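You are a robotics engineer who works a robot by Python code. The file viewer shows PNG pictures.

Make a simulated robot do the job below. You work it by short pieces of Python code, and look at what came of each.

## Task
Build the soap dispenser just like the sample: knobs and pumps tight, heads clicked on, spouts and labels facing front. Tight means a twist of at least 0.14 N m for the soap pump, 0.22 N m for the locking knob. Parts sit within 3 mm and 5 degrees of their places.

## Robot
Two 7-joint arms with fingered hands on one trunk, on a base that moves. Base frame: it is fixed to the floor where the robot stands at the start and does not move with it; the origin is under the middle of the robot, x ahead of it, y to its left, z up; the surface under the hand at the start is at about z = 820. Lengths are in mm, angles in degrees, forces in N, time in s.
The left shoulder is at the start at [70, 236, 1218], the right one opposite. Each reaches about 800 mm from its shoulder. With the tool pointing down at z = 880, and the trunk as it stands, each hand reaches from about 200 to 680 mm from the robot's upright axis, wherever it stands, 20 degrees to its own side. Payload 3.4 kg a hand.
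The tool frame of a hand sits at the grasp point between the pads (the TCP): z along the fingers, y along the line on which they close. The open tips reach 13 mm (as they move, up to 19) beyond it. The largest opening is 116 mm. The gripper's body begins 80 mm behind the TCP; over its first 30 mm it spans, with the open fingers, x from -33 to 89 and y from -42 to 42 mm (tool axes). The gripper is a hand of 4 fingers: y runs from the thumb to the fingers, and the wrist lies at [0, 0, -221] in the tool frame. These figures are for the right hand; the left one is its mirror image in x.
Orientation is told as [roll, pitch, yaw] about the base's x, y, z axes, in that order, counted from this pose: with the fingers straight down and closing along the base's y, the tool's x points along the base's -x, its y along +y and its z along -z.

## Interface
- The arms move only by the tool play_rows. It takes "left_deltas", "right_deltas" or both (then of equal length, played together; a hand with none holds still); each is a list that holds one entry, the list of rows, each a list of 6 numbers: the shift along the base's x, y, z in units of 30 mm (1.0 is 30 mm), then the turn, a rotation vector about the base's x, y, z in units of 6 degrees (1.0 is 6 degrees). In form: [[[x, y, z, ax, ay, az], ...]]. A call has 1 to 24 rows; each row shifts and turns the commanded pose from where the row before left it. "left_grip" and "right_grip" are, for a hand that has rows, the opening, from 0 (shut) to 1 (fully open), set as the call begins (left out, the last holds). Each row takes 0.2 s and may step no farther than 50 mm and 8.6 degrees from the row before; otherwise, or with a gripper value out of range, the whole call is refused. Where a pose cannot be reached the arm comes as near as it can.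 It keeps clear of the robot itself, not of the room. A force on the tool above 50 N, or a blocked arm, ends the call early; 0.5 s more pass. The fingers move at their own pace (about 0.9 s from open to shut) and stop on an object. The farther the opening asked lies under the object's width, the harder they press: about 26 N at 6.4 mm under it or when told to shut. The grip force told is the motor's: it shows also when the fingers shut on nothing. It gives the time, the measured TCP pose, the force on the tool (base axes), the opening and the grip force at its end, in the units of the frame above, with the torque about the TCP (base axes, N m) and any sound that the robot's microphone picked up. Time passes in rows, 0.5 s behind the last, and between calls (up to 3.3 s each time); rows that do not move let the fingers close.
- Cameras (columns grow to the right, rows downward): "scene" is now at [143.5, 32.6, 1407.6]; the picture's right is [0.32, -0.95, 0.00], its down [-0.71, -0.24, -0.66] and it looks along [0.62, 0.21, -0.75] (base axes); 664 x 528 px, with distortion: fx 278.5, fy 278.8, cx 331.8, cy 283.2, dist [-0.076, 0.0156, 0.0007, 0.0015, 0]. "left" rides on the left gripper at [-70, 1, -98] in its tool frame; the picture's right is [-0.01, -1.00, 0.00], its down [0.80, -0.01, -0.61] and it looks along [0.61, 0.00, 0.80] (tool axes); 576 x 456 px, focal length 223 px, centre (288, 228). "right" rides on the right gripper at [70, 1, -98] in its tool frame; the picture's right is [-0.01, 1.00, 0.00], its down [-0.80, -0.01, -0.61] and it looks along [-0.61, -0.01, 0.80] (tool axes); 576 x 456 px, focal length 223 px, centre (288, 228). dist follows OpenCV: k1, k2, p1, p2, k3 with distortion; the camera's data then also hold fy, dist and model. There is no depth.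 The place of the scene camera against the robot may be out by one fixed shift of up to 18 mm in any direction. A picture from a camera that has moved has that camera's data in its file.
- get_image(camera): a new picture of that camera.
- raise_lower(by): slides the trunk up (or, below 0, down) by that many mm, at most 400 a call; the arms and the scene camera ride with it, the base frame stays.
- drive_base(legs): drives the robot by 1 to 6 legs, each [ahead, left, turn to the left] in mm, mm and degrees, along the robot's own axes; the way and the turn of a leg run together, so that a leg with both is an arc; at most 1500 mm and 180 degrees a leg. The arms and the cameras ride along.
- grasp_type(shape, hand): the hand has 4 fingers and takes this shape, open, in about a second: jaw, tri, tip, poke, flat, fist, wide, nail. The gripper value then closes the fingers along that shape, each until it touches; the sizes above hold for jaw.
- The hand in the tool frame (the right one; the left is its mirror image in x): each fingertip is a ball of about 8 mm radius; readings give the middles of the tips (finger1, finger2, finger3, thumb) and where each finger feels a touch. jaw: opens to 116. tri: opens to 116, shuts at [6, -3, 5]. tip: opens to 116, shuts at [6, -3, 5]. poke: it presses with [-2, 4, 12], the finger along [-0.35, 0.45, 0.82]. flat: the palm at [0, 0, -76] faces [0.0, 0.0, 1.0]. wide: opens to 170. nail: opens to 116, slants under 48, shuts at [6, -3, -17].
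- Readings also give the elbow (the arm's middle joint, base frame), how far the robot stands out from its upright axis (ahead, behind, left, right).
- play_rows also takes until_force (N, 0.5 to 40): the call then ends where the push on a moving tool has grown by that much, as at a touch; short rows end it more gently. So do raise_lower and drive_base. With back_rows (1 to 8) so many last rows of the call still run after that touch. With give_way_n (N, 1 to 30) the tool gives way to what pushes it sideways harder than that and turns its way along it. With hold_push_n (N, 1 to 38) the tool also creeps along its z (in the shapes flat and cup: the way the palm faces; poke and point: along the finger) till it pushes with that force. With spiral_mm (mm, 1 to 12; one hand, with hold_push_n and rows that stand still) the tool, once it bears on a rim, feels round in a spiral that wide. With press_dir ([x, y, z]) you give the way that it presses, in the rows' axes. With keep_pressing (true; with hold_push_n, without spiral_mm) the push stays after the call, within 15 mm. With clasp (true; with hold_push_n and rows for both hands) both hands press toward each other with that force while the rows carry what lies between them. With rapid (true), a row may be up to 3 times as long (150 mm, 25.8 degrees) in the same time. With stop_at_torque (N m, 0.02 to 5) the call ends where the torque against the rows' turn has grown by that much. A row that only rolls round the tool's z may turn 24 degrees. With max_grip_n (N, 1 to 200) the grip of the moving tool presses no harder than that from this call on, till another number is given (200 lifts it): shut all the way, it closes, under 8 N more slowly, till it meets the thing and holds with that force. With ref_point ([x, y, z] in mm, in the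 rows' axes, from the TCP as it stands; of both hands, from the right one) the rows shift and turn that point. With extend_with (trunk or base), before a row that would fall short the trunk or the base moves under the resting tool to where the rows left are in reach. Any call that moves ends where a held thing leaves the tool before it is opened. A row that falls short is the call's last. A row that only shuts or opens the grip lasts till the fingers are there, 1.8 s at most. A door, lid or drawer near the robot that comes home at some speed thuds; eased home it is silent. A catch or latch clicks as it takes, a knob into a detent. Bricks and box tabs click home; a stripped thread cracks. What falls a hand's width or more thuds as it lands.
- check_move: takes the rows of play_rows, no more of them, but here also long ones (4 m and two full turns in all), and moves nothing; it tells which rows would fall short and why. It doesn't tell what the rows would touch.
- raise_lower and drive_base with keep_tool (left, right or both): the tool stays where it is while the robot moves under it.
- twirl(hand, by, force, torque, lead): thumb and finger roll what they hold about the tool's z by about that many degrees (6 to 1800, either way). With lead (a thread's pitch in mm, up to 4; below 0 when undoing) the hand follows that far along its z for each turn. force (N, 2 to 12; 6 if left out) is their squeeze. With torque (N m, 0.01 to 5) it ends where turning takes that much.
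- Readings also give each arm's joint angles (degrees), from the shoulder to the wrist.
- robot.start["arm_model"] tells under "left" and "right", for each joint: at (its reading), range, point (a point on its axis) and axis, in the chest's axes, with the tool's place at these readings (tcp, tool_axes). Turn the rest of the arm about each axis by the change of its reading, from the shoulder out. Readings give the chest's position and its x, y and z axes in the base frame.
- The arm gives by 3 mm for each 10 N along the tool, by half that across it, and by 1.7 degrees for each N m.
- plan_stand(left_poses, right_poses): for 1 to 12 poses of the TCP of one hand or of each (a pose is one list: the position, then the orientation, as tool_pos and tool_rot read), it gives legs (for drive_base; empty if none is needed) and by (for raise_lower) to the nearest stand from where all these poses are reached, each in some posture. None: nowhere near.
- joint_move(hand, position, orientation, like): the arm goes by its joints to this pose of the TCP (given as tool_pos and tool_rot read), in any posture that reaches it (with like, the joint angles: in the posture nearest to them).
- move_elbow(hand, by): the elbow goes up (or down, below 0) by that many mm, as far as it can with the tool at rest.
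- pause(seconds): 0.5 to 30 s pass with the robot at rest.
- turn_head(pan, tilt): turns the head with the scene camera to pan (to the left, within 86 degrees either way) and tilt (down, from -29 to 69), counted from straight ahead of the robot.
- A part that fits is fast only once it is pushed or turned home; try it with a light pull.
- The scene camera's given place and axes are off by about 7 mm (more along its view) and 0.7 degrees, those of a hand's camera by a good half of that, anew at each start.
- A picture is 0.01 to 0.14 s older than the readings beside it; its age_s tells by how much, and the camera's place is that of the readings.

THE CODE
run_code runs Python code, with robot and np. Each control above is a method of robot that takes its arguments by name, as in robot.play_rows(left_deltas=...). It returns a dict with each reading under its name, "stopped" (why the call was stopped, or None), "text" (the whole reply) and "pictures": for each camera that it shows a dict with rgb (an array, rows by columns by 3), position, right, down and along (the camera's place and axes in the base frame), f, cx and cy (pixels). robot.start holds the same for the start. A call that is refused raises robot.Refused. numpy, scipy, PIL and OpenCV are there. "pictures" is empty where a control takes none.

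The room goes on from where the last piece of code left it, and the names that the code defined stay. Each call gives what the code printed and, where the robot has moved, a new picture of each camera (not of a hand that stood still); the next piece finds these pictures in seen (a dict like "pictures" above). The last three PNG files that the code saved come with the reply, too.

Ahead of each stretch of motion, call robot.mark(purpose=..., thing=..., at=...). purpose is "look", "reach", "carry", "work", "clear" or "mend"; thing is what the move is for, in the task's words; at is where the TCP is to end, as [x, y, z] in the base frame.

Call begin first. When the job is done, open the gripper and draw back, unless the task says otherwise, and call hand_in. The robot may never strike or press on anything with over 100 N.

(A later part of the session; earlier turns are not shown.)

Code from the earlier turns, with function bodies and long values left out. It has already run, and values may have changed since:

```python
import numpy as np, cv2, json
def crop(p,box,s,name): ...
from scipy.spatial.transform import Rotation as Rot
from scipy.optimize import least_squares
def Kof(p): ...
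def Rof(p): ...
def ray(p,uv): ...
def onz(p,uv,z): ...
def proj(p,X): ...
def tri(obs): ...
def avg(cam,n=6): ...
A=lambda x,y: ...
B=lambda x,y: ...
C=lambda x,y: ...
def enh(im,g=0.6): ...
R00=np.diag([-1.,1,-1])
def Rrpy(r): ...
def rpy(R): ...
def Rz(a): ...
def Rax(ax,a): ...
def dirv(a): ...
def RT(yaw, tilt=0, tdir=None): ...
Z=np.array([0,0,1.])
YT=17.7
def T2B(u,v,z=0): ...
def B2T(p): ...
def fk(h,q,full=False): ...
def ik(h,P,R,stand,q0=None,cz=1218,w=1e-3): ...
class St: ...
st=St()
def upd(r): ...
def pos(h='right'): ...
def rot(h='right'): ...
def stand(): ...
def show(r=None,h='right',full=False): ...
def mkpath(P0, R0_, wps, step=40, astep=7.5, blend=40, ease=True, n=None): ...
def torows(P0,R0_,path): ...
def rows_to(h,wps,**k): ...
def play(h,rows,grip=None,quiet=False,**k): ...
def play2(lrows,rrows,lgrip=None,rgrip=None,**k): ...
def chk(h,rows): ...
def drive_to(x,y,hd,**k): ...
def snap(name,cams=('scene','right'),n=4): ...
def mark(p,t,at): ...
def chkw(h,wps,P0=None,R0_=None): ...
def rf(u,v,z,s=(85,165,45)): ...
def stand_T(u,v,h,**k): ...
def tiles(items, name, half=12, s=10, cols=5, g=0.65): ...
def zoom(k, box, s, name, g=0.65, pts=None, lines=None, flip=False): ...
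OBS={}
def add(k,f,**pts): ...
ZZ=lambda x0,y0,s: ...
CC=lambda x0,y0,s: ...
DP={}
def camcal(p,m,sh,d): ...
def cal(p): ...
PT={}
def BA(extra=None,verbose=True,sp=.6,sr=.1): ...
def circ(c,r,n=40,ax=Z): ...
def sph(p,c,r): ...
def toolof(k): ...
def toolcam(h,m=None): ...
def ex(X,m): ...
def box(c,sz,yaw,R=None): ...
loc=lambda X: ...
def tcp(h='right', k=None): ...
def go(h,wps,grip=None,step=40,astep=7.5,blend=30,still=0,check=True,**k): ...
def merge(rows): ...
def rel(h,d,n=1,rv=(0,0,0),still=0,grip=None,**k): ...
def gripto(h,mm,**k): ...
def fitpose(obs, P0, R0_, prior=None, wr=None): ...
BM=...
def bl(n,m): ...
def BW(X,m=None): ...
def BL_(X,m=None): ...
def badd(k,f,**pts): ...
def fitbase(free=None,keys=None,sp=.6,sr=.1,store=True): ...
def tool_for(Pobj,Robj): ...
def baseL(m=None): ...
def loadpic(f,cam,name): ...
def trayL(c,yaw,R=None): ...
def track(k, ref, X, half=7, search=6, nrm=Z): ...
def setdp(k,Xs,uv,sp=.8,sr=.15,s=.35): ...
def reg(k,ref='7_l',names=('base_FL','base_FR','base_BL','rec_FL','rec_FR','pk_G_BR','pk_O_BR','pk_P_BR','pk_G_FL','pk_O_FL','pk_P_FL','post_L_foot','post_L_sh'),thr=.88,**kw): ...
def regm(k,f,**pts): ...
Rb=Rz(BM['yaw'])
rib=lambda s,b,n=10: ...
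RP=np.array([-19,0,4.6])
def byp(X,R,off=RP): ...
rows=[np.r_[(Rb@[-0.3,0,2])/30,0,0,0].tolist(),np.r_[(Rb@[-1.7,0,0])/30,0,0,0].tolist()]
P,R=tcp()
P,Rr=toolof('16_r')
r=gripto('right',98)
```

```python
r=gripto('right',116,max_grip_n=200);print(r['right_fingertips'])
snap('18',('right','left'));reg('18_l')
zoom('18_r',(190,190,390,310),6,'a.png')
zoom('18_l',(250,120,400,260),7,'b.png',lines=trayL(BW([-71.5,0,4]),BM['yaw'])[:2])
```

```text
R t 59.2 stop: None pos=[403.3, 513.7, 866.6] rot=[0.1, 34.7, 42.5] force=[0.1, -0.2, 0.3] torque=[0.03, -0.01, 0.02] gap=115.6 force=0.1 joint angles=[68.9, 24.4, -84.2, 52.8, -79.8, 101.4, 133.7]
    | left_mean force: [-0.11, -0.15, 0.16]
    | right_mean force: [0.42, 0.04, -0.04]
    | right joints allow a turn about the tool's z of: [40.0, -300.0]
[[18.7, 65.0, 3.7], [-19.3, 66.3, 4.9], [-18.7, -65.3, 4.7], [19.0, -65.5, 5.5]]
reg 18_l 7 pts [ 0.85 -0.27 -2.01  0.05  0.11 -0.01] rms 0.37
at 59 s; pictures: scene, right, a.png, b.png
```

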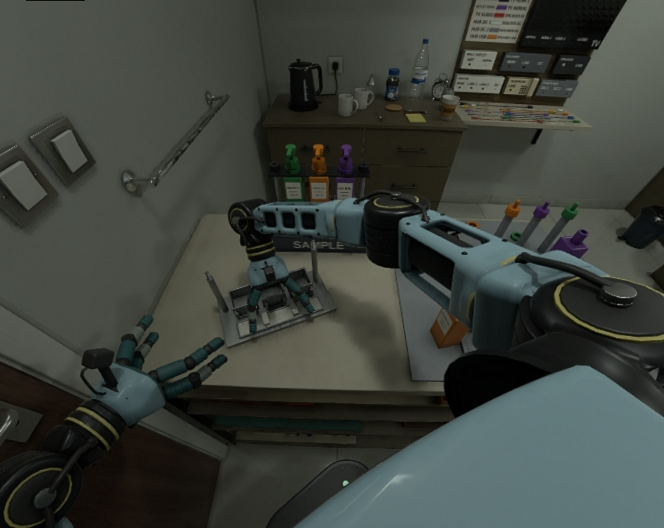

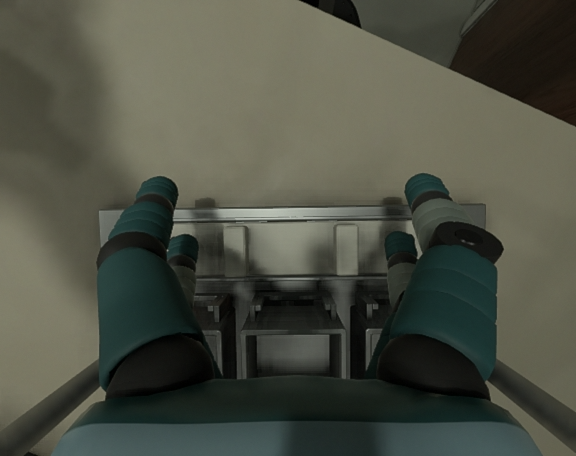

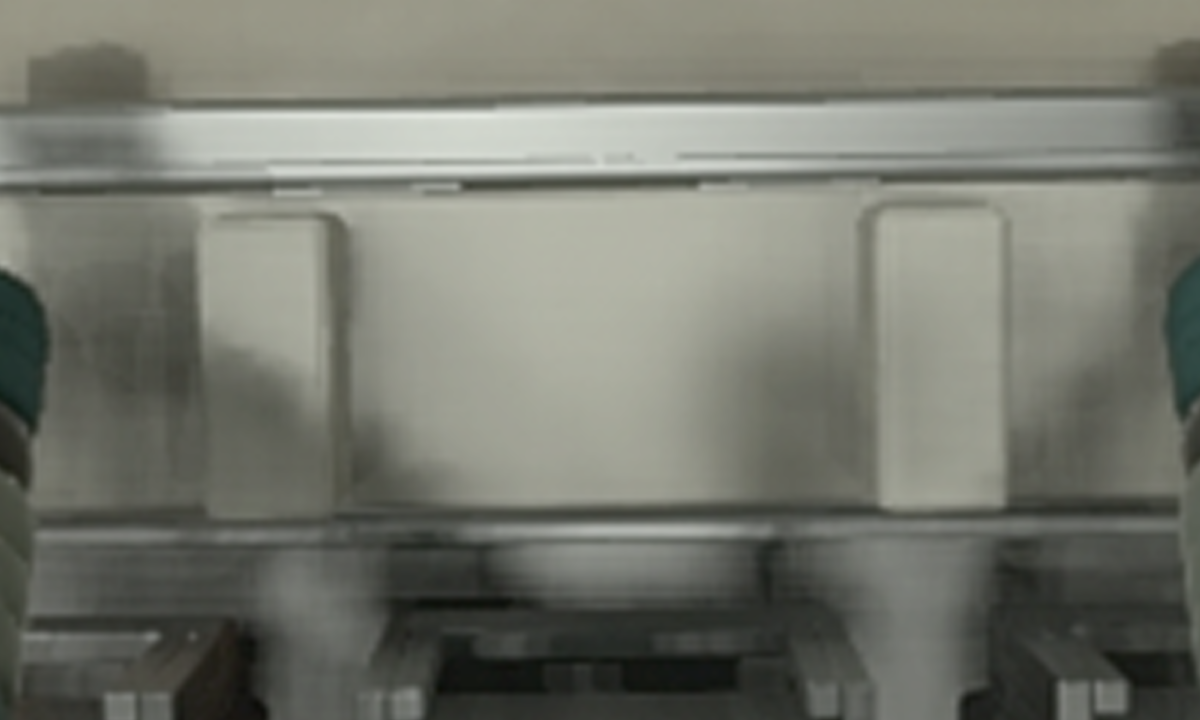

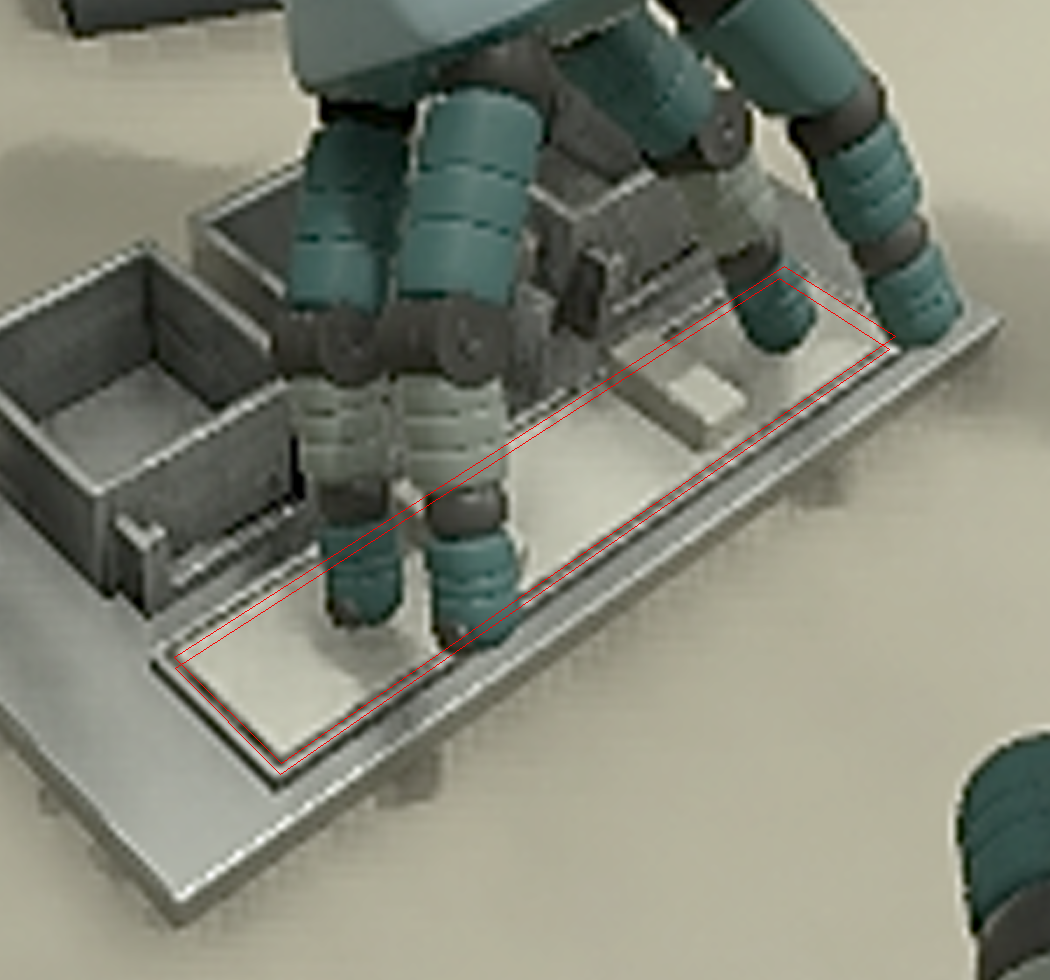

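```python
f=lambda x,y:(575-(130+(x+.5)/3.5-.5),455-(100+(y+.5)/3.5-.5))
bot={}
bot['P']=[('2_r',f(590,434),(-1,1,0)),('2_r',f(682,423),(-1,-1,0)),('2_r',f(572,372),(1,1,0)),('1_l',CC(20,70,4)(716,474),(-1,1,0)),('1_l',CC(20,70,4)(748,421),(-1,-1,0)),('2_l',ZZ(260,30,5)(889,548),(1,1,0)),('2_s',ZZ(260,185,6)(1038,464),(1,1,0)),('2_s',ZZ(260,185,6)(1083,537),(-1,1,0)),('3_r',ZZ(130,115,4.5)(701,884),(-1,1,0))]
bot['G']=[('2_r',ZZ(170,0,4)(1094,467),(-1,-1,0)),('2_r',ZZ(170,0,4)(992,604),(1,-1,0)),('2_s',ZZ(260,185,6)(481,846),(-1,1,0)),('2_s',ZZ(260,185,6)(598,886),(-1,-1,0)),('10_r',(439,73),(1,-1,0)),('1_l',CC(20,70,4)(812,978),(-1,-1,0))]
bot['O']=[('2_l',ZZ(260,30,5)(478,999),(1,1,0)),('2_l',ZZ(260,30,5)(561,1092),(-1,1,0)),('2_s',ZZ(260,185,6)(291,960),(-1,1,0)),('2_s',ZZ(260,185,6)(418,937),(-1,-1,0)),('2_r',ZZ(170,0,4)(1352,381),(-1,-1,0))]
BOT={}
for n,ob in bot.items():
    def ff(x): return np.r_[np.concatenate([proj(cal(k),np.r_[x[:2],825.5]+Rz(x[2])@(np.array(c)*x[3]))-np.array(uv) for k,uv,c in ob]),(x[:2]-PT['neck'+n][:2])*.5]
    s=least_squares(ff,np.r_[PT['neck'+n][:2],18,25]);BOT[n]=s.x;print(n,B2T(s.x[:2]),s.x[2:],s.fun.round(1))
def botL(c,yaw,R=None,h=124,w=50,H=157):
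    R=Rz(yaw) if R is None else R;c=np.array(c)
    return box(c+R@Z*h/2,(w,w,h),0,R)+[circ(c+R@Z*H,12,ax=R@Z),circ(c+R@Z*h,12,ax=R@Z)]
L=sum([botL(np.r_[b[:2],825.5],b[2]) for b in BOT.values()],[])
print(B2T(box(np.r_[BOT['P'][:2],826],(50,50,0),BOT['P'][2])[0]))
zoom('1_l',(130,100,230,200),9,'a.png',lines=L)
zoom('2_r',(400,80,576,220),7,'b.png',lines=L)
zoom('6_l',(360,0,576,230),5,'c.png',lines=L)
```

```text
P [ 723.11 -354.9 ] [24.33 23.54] [-0.3 -0.5  1.1 -0.3 -0.8  0.3 -0.3  1.2 -0.2  0.4 -0.5 -0.4 -0.2  0.2 -1.7  0.4 -1.5 -1.7  1.6 -0.1]
G [547.49 -87.86] [-2.07 22.82] [-2.4  0.9  1.2 -0.3 -0.9  1.6 -1.6  0.7 -1.1 -0.6 -0.5  1.4  0.   1.4]
O [513.48  -5.36] [26.75 21.71] [ 1.6  1.4 -1.5 -0.1 -0.7  0.2 -2.6  1.3 -2.5 -0.5  0.8  1.2]
[[ 701.17 -382.62  826.  ]
 [ 750.83 -376.85  826.  ]
 [ 745.06 -327.18  826.  ]
 [ 695.4  -332.95  826.  ]
 [ 701.17 -382.62  826.  ]]
at 59 s; pictures: a.png, b.png, c.png
```

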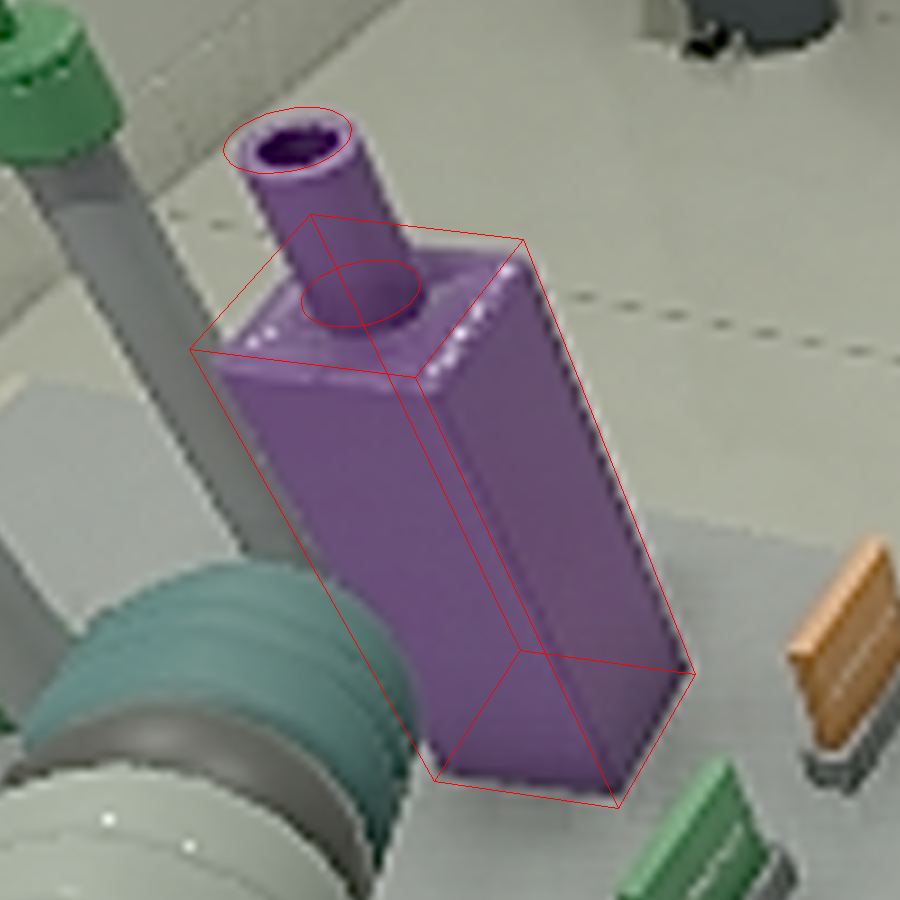

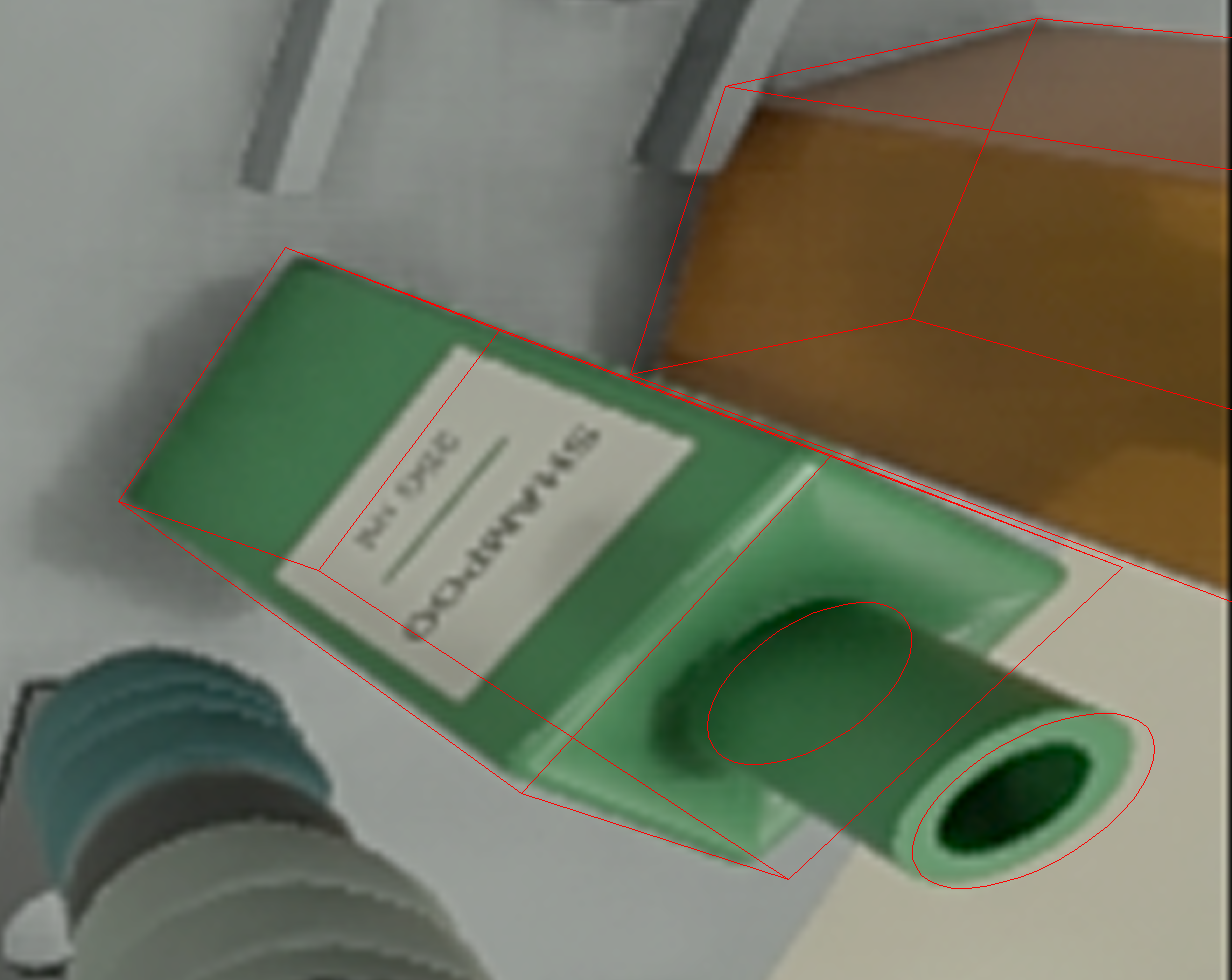

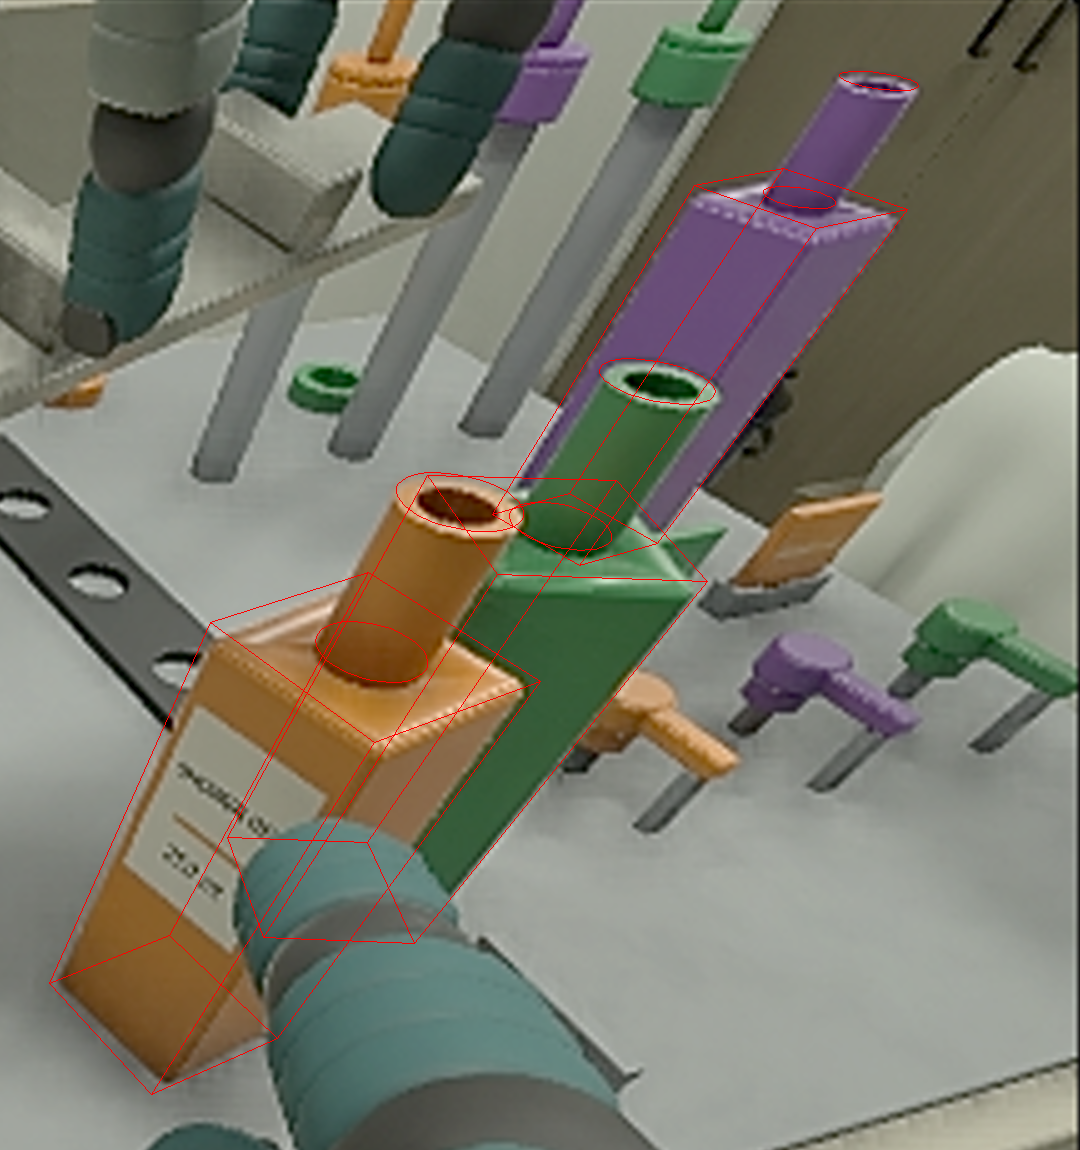

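```python
f=ZZ(150,100,5.5)
add('10_r',f,plP=(773,608));add('10_r',lambda x,y:(x,y),headO=(290.5,101.5),headP=(157,103.5),bar0=(366.5,320),neckP=(43,438))
del OBS[('10_r','neckP')]
BA(ex,False);fitbase(['x','y','z','yaw'])
c=onz(cal('10_r'),[f(612,592),f(935,591),f(933,623),f(614,627)],PT['plP'][2]);print(B2T(c),B2T(PT['plP']),DP['10_r'])
Rb=Rz(BM['yaw']);FP=np.array([19,0,4.6])
X=PT['plP']-Z*6;R=RT(18.6)
mark('reach','name plate (lotion)',byp(X,R,FP)[0])
go('right',[(pos()+Z*60-Rb[:,0]*5,RT(42,-20)),(BW([-70,-20,190]),RT(40)),(T2B(620,100,1035),RT(30)),byp(X+Z*160+dirv(YT+90)*30,R,FP),byp(X+Z*22,R,FP)],grip=58/116,blend=50) if False else None
rel('right',Rb@[0,0,36],2,rv=-Rb[:,1]*8,quiet=True);print(st.r.get('right_touch'),rpy(rot()))
go('right',[(BW([-70,-20,190]),RT(40)),(T2B(620,100,1035),RT(30)),byp(X+Z*160+dirv(YT+90)*30,R,FP),byp(X+Z*22,R,FP)],grip=58/116,blend=60)
snap('19',('right','left'));reg('19_l')
def plateL(top,yaw,R=None,h=44,w=43,t=5): 
    R=Rz(yaw) if R is None else R;return box(np.array(top)-R@Z*h/2,(t,w,h),0,R)
zoom('19_r',(190,100,390,240),7,'a.png',lines=plateL(PT['plP'],18.6))
zoom('19_l',(250,120,400,260),6,'b.png')
```

```text
{'x': 468.37, 'y': 572.57, 'z': 832.9, 'yaw': 42.62}
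0_l 0.37 [-0.68  0.45  0.21  0.06  0.2   0.04] []
2_l 0.79 [-0.1   0.35  0.96  0.27  0.02  0.  ] [('base_FR', [0.1, -1.0]), ('post_R_foot', [1.0, 1.3])]
7_l 0.38 [-0.46 -0.45 -1.31 -0.14  0.07 -0.04] [('pk_G_BL', [-1.3, -0.9])]
7_r 0.28 [ 0.6   0.12 -0.71 -0.03 -0.07  0.  ] []
7_s 0.37 [-0.14  0.15  0.1   0.04  0.05  0.03] []
8_r 0.29 [ 0.23 -0.73 -0.06 -0.03 -0.02 -0.  ] []
9b_r 0.36 [ 0.54  0.03  0.55  0.02 -0.06  0.  ] []
[[ 641.04 -239.73  870.22]
 [ 640.89 -196.43  870.22]
 [ 646.03 -196.24  870.22]
 [ 646.67 -239.85  870.22]] [ 643.67 -218.2   870.22] [ 0.07 -0.45 -0.18 -0.11  0.06 -0.06]
[None, [-18.6, 42.5, 6.7], [-18.4, -42.0, 7.7], None] [-0.1 26.7 42.5]
R t 65.9 stop: None pos=[698.6, -3.6, 891.1] rot=[0.1, 0.2, 18.7] force=[-1.1, 0.0, 0.2] torque=[0.04, -0.03, 0.01] gap=57.3 force=0.1 joint angles=[84.7, 114.2, -107.8, 77.0, -82.3, 68.7, 89.9]
    | right joints allow a turn about the tool's z of: [80.0, -260.0]
reg 19_l 10 pts [ 0.72 -0.25 -0.44 -0.05 -0.    0.02] rms 0.12
at 66 s; pictures: scene, right, a.png, b.png
```

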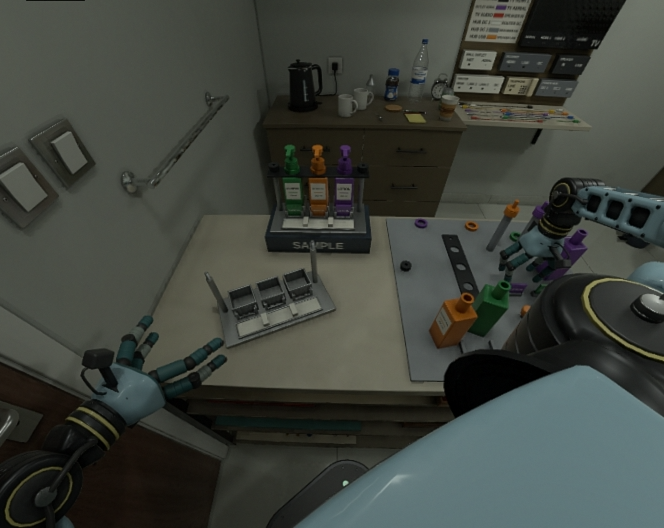

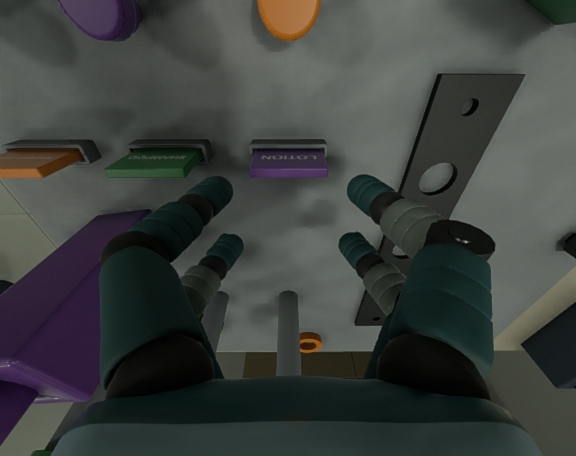

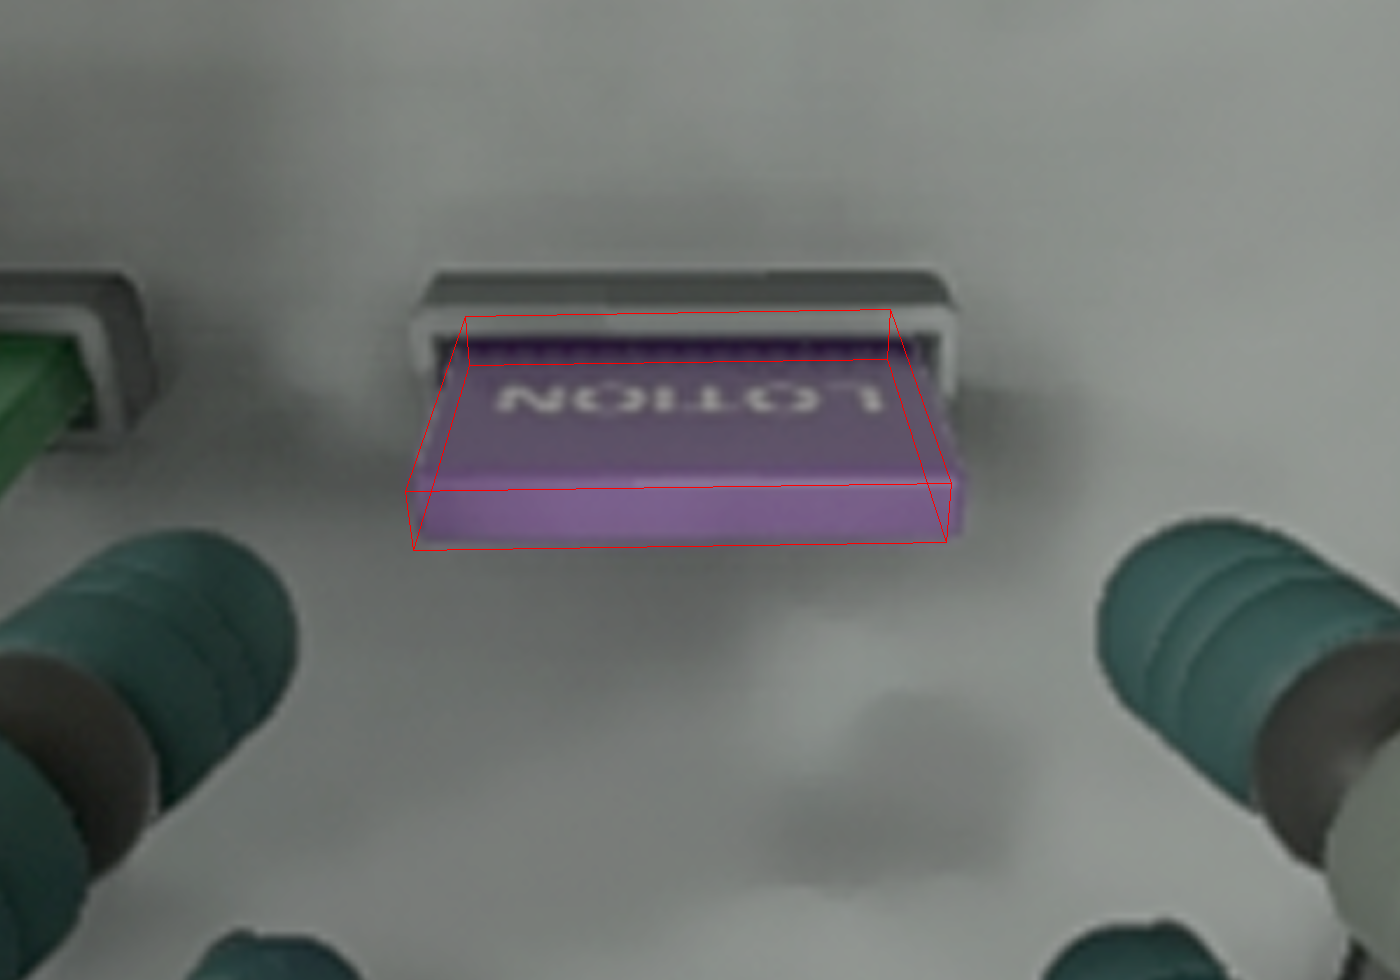

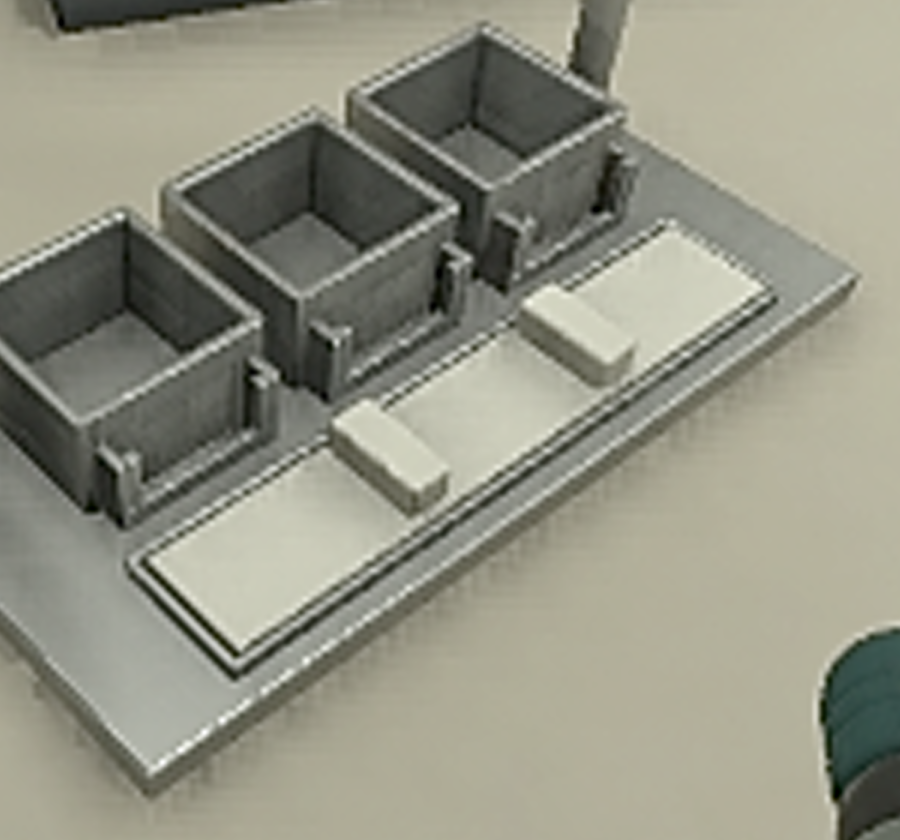

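```python
def gok(k,wps,grip=None,step=40,astep=7.5,blend=30,still=0,check=True,ease=True,**kw):
    P,R=toolof(k);rows=torows(P,R,mkpath(P,R,wps,step=step,astep=astep,blend=blend,ease=ease))
    if check:
        t=robot.check_move(right_deltas=[merge(rows)])['text']
        if 'every row' not in t: raise Exception(t[:500])
    return play('right',rows+[[0]*6]*still,grip,**kw)
f=ZZ(190,100,7)
c=onz(cal('19_r'),[f(413,480),f(966,478),f(961,538),f(418,542)],870.2);X=c.mean(0);d=c[1]+c[2]-c[0]-c[3];y=np.degrees(np.arctan2(d[1],d[0]))-90;print(B2T(X),y,np.linalg.norm(d)/2)
gok('19_r',[byp(X-Z*5.8,RT(y),FP)],step=8)
r=gripto('right',35,max_grip_n=9);print(r['right_fingertips'])
snap('20',('right',))
zoom('20_r',(190,120,390,260),7,'a.png',lines=plateL(X,y))
```

```text
[ 643.09 -217.35  870.2 ] 18.050261514692025 43.555173680781344
R t 67.2 stop: None pos=[700.4, -8.0, 870.0] rot=[0.2, -0.2, 18.2] force=[-0.7, -0.5, 0.5] torque=[0.0, 0.01, 0.05] gap=57.3 force=0.0 joint angles=[84.9, 112.5, -112.4, 74.8, -80.1, 64.2, 89.0]
    | right joints allow a turn about the tool's z of: [80.0, -260.0]
R t 68.8 stop: None pos=[700.2, -8.0, 870.2] rot=[0.2, -0.2, 18.2] force=[-1.0, 0.2, 0.3] torque=[0.04, 0.0, -0.01] gap=34.6 force=2.9 joint angles=[84.9, 112.6, -112.4, 74.8, -80.1, 64.3, 89.0]
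    | left_mean force: [0.04, 0.03, 0.12]
    | right_mean force: [-0.42, 0.62, 0.04]
    | right_touch: [[19.3, 22.6, 4.4], -, -, [18.3, -20.9, 3.6]]
    | right joints allow a turn about the tool's z of: [80.0, -260.0]
[[19.0, 27.9, 4.1], [-19.3, 13.3, 0.9], [-19.2, -12.8, 1.7], [18.7, -26.9, 4.0]]
at 69 s; pictures: scene, right, a.png
```

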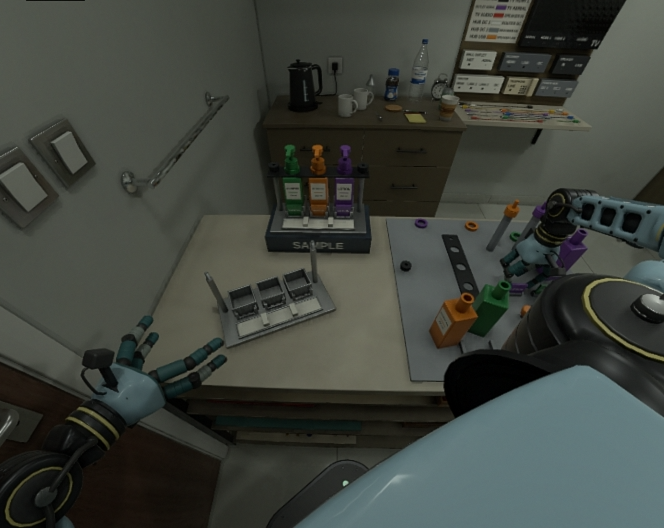

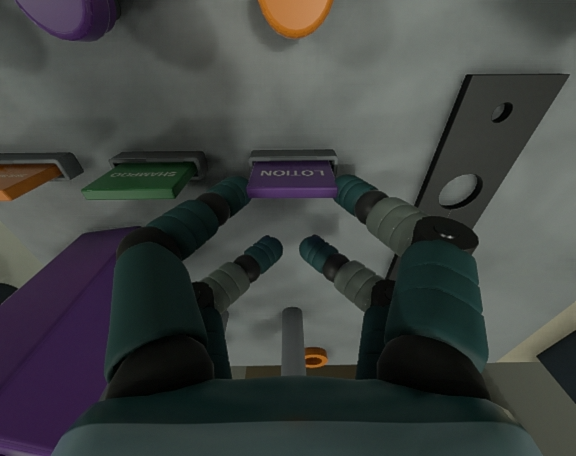

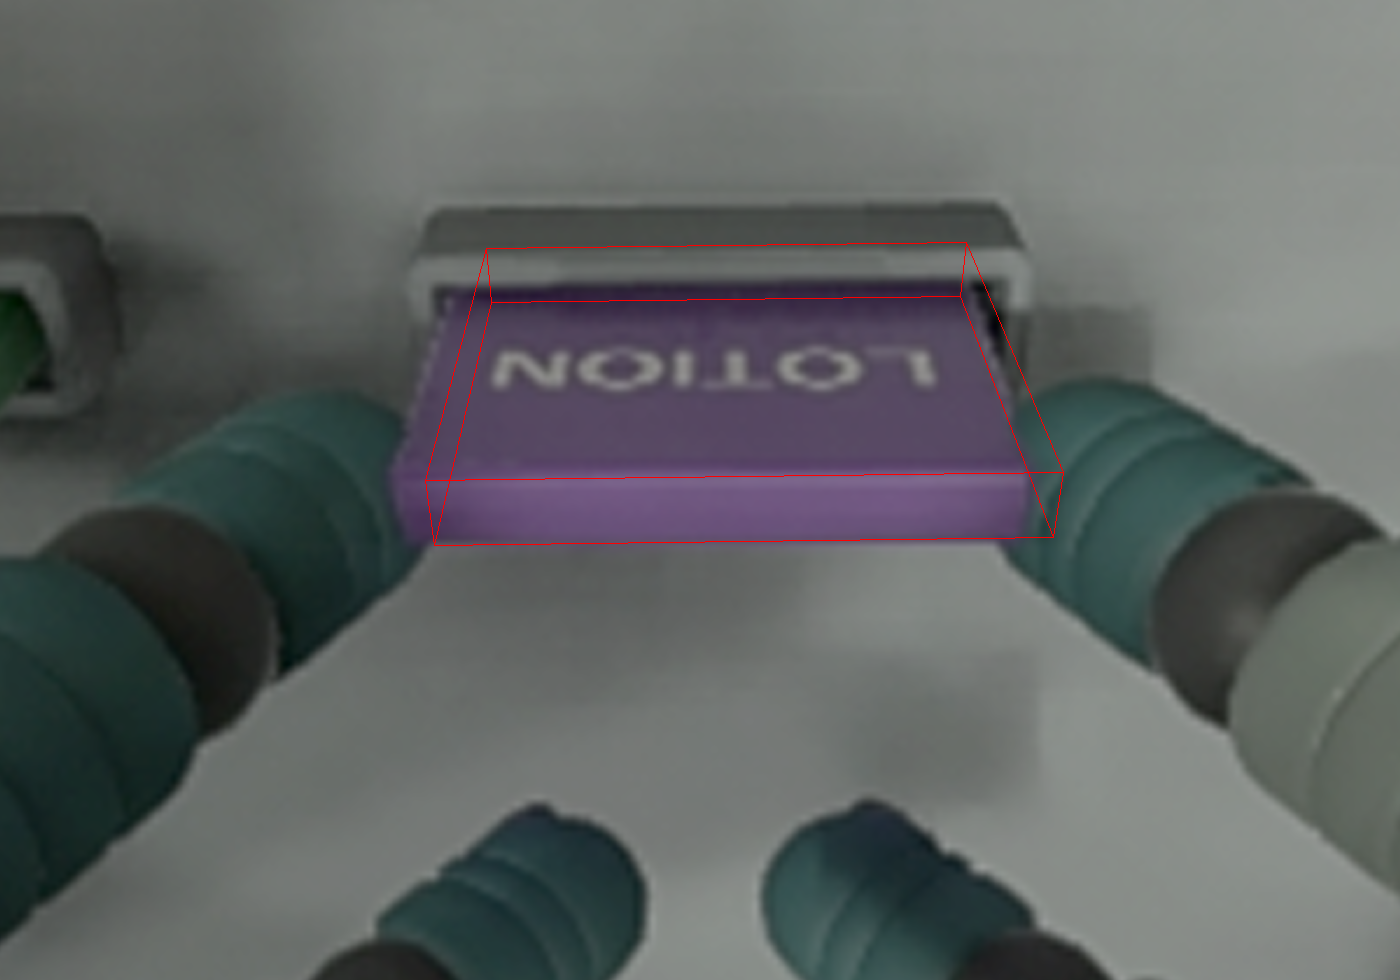

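```python
r=gripto('right',26,max_grip_n=8);print(r['right_fingertips'])
slot=lambda c:BW([-33.3,{'G':1,'O':0,'P':-1}[c]*BM['pit'],0])
R=RT(BM['yaw'])
mark('carry','name plate (lotion)',byp(slot('P')+Z*39,R,FP)[0])
rel('right',[0,0,20],3);print(st.last['right_fingertips'])
snap('21',('right',))
zoom('21_r',(190,120,390,260),7,'a.png')
```

```text
R t 69.4 stop: None pos=[700.1, -8.1, 870.2] rot=[0.2, -0.2, 18.2] force=[0.2, -0.5, -0.9] torque=[0.03, 0.0, -0.02] gap=35.4 force=7.6 joint angles=[84.9, 112.6, -112.4, 74.8, -80.1, 64.3, 89.1]
    | left_mean force: [-0.2, 0.18, 0.04]
    | right_mean force: [-0.23, 0.39, -0.2]
    | right_touch: [[18.6, 23.9, 5.4], -, -, [19.2, -21.4, 3.8]]
    | right joints allow a turn about the tool's z of: [80.0, -260.0]
[[19.0, 27.9, 4.1], [-18.8, 14.3, 0.9], [-19.0, -14.2, 1.7], [18.7, -26.9, 4.0]]
R t 70.5 stop: None pos=[699.8, -8.2, 888.1] rot=[0.2, -0.2, 18.2] force=[0.1, 0.4, 0.1] torque=[0.02, -0.03, -0.03] gap=34.3 force=8.1 joint angles=[83.6, 114.3, -107.9, 76.8, -81.3, 67.3, 89.7]
    | right_touch: [[18.3, 23.2, 4.9], -, -, [19.1, -20.0, 4.3]]
    | right joints allow a turn about the tool's z of: [80.0, -260.0]
[[19.4, 27.8, 4.7], [-19.4, 12.1, 1.2], [-19.7, -12.5, 0.9], [18.7, -26.9, 4.0]]
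at 71 s; pictures: scene, right, a.png
```

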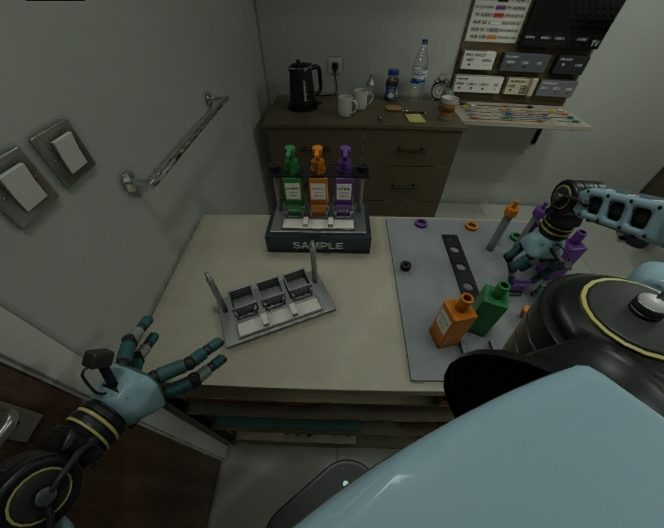

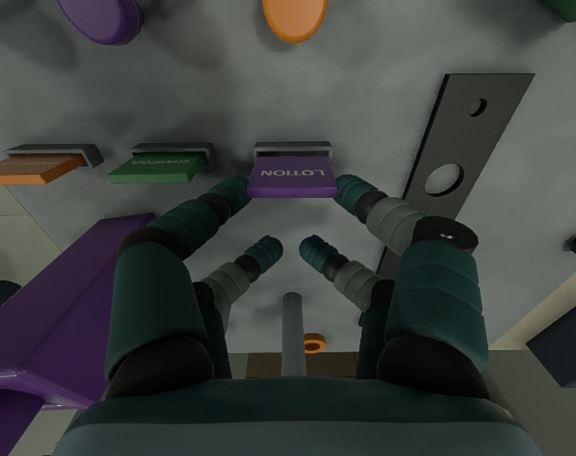

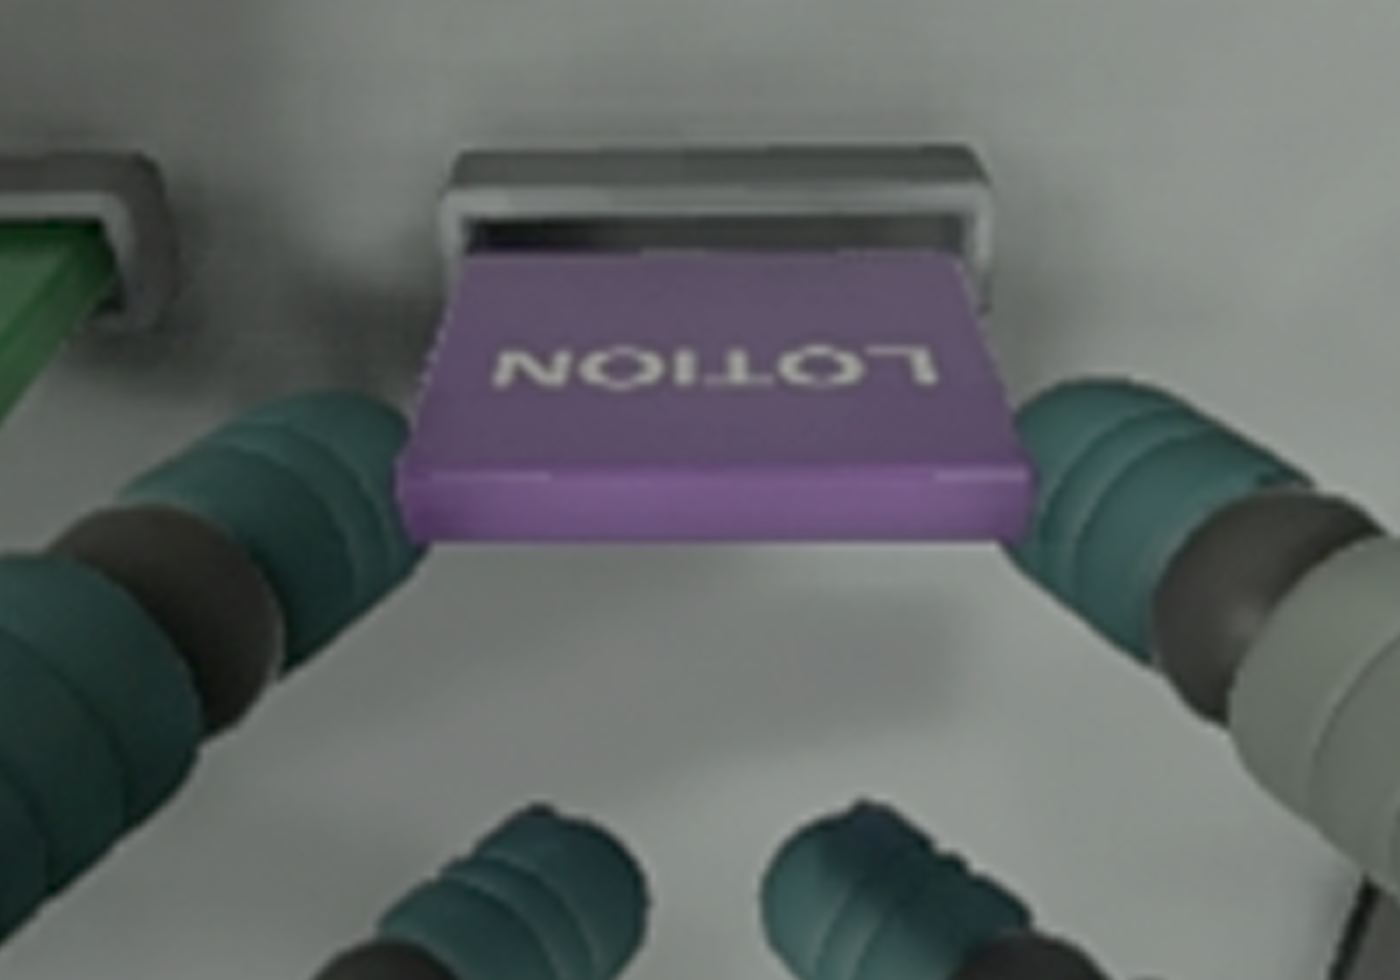

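```python
PW,PTK,PH=43.5,5.3,41.
def fitplate(k,f,tf,tb,bf,P0=None,extra=(),pr=None):
    P,R=toolof(k);ob=[]
    for pts,a,z in((tf,-PTK/2,0),(tb,PTK/2,0),(bf,-PTK/2,-PH)):
        for uv,s in zip(pts,(-1,1)): ob.append((k,(a,s*PW/2,z),f(*uv)))
    tp,tR=fitpose(ob+list(extra),P+R@[19,0,-1],R@R00,prior=pr)
    g=(R.T@(tp-P),R.T@tR);print('in tool',g[0],Rot.from_matrix(R00@g[1]).as_euler('xyz',degrees=True));return g
G_t,G_R=fitplate('21_r',ZZ(190,120,7),[(396,470),(1033,466)],[(402,542),(1026,540)],[(463,255),(955,250)])
top=lambda c,zb:slot(c)+Z*(zb+PH)
go('right',[(pos()+Z*135+dirv(YT+90)*30,RT(20)),(T2B(630,100,1045),RT(32)),tool_for(top('P',150)-Rb[:,0]*25,Rb),tool_for(top('P',70),Rb),tool_for(top('P',36),Rb)],blend=45)
snap('22',('right','left'));reg('22_l')
P,R=toolof('22_r');L=baseL()+plateL(P+R@G_t,0,R@G_R,PH,PW,PTK)
zoom('22_r',(170,90,410,260),6,'a.png',lines=L)
zoom('22_l',(310,90,390,190),12,'b.png',lines=L)
```

```text
res [-0.3  0.3  0.3  0.3  0.2 -0.2 -0.1 -0.5  0.1 -0.1 -0.1  0.1]
in tool [20.46  0.81 -0.37] [ 0.38  0.24 -0.21]
R t 75.1 stop: None pos=[501.0, 519.7, 913.2] rot=[-0.8, -0.1, 43.3] force=[-2.2, 5.9, 2.5] torque=[-0.31, -0.17, 0.23] gap=33.7 force=8.4 joint angles=[74.6, 47.7, -83.1, 87.6, -100.7, 85.6, 144.1]
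    | right_touch: [[19.5, 22.7, 5.0], -, [-13.7, -51.1, -37.1], [20.0, -21.4, 4.4]]
    | right joints allow a turn about the tool's z of: [30.0, -310.0]
reg 22_l 7 pts [-0.28  0.09 -0.63 -0.04  0.13 -0.03] rms 0.18
at 75 s; pictures: scene, right, a.png, b.png
```

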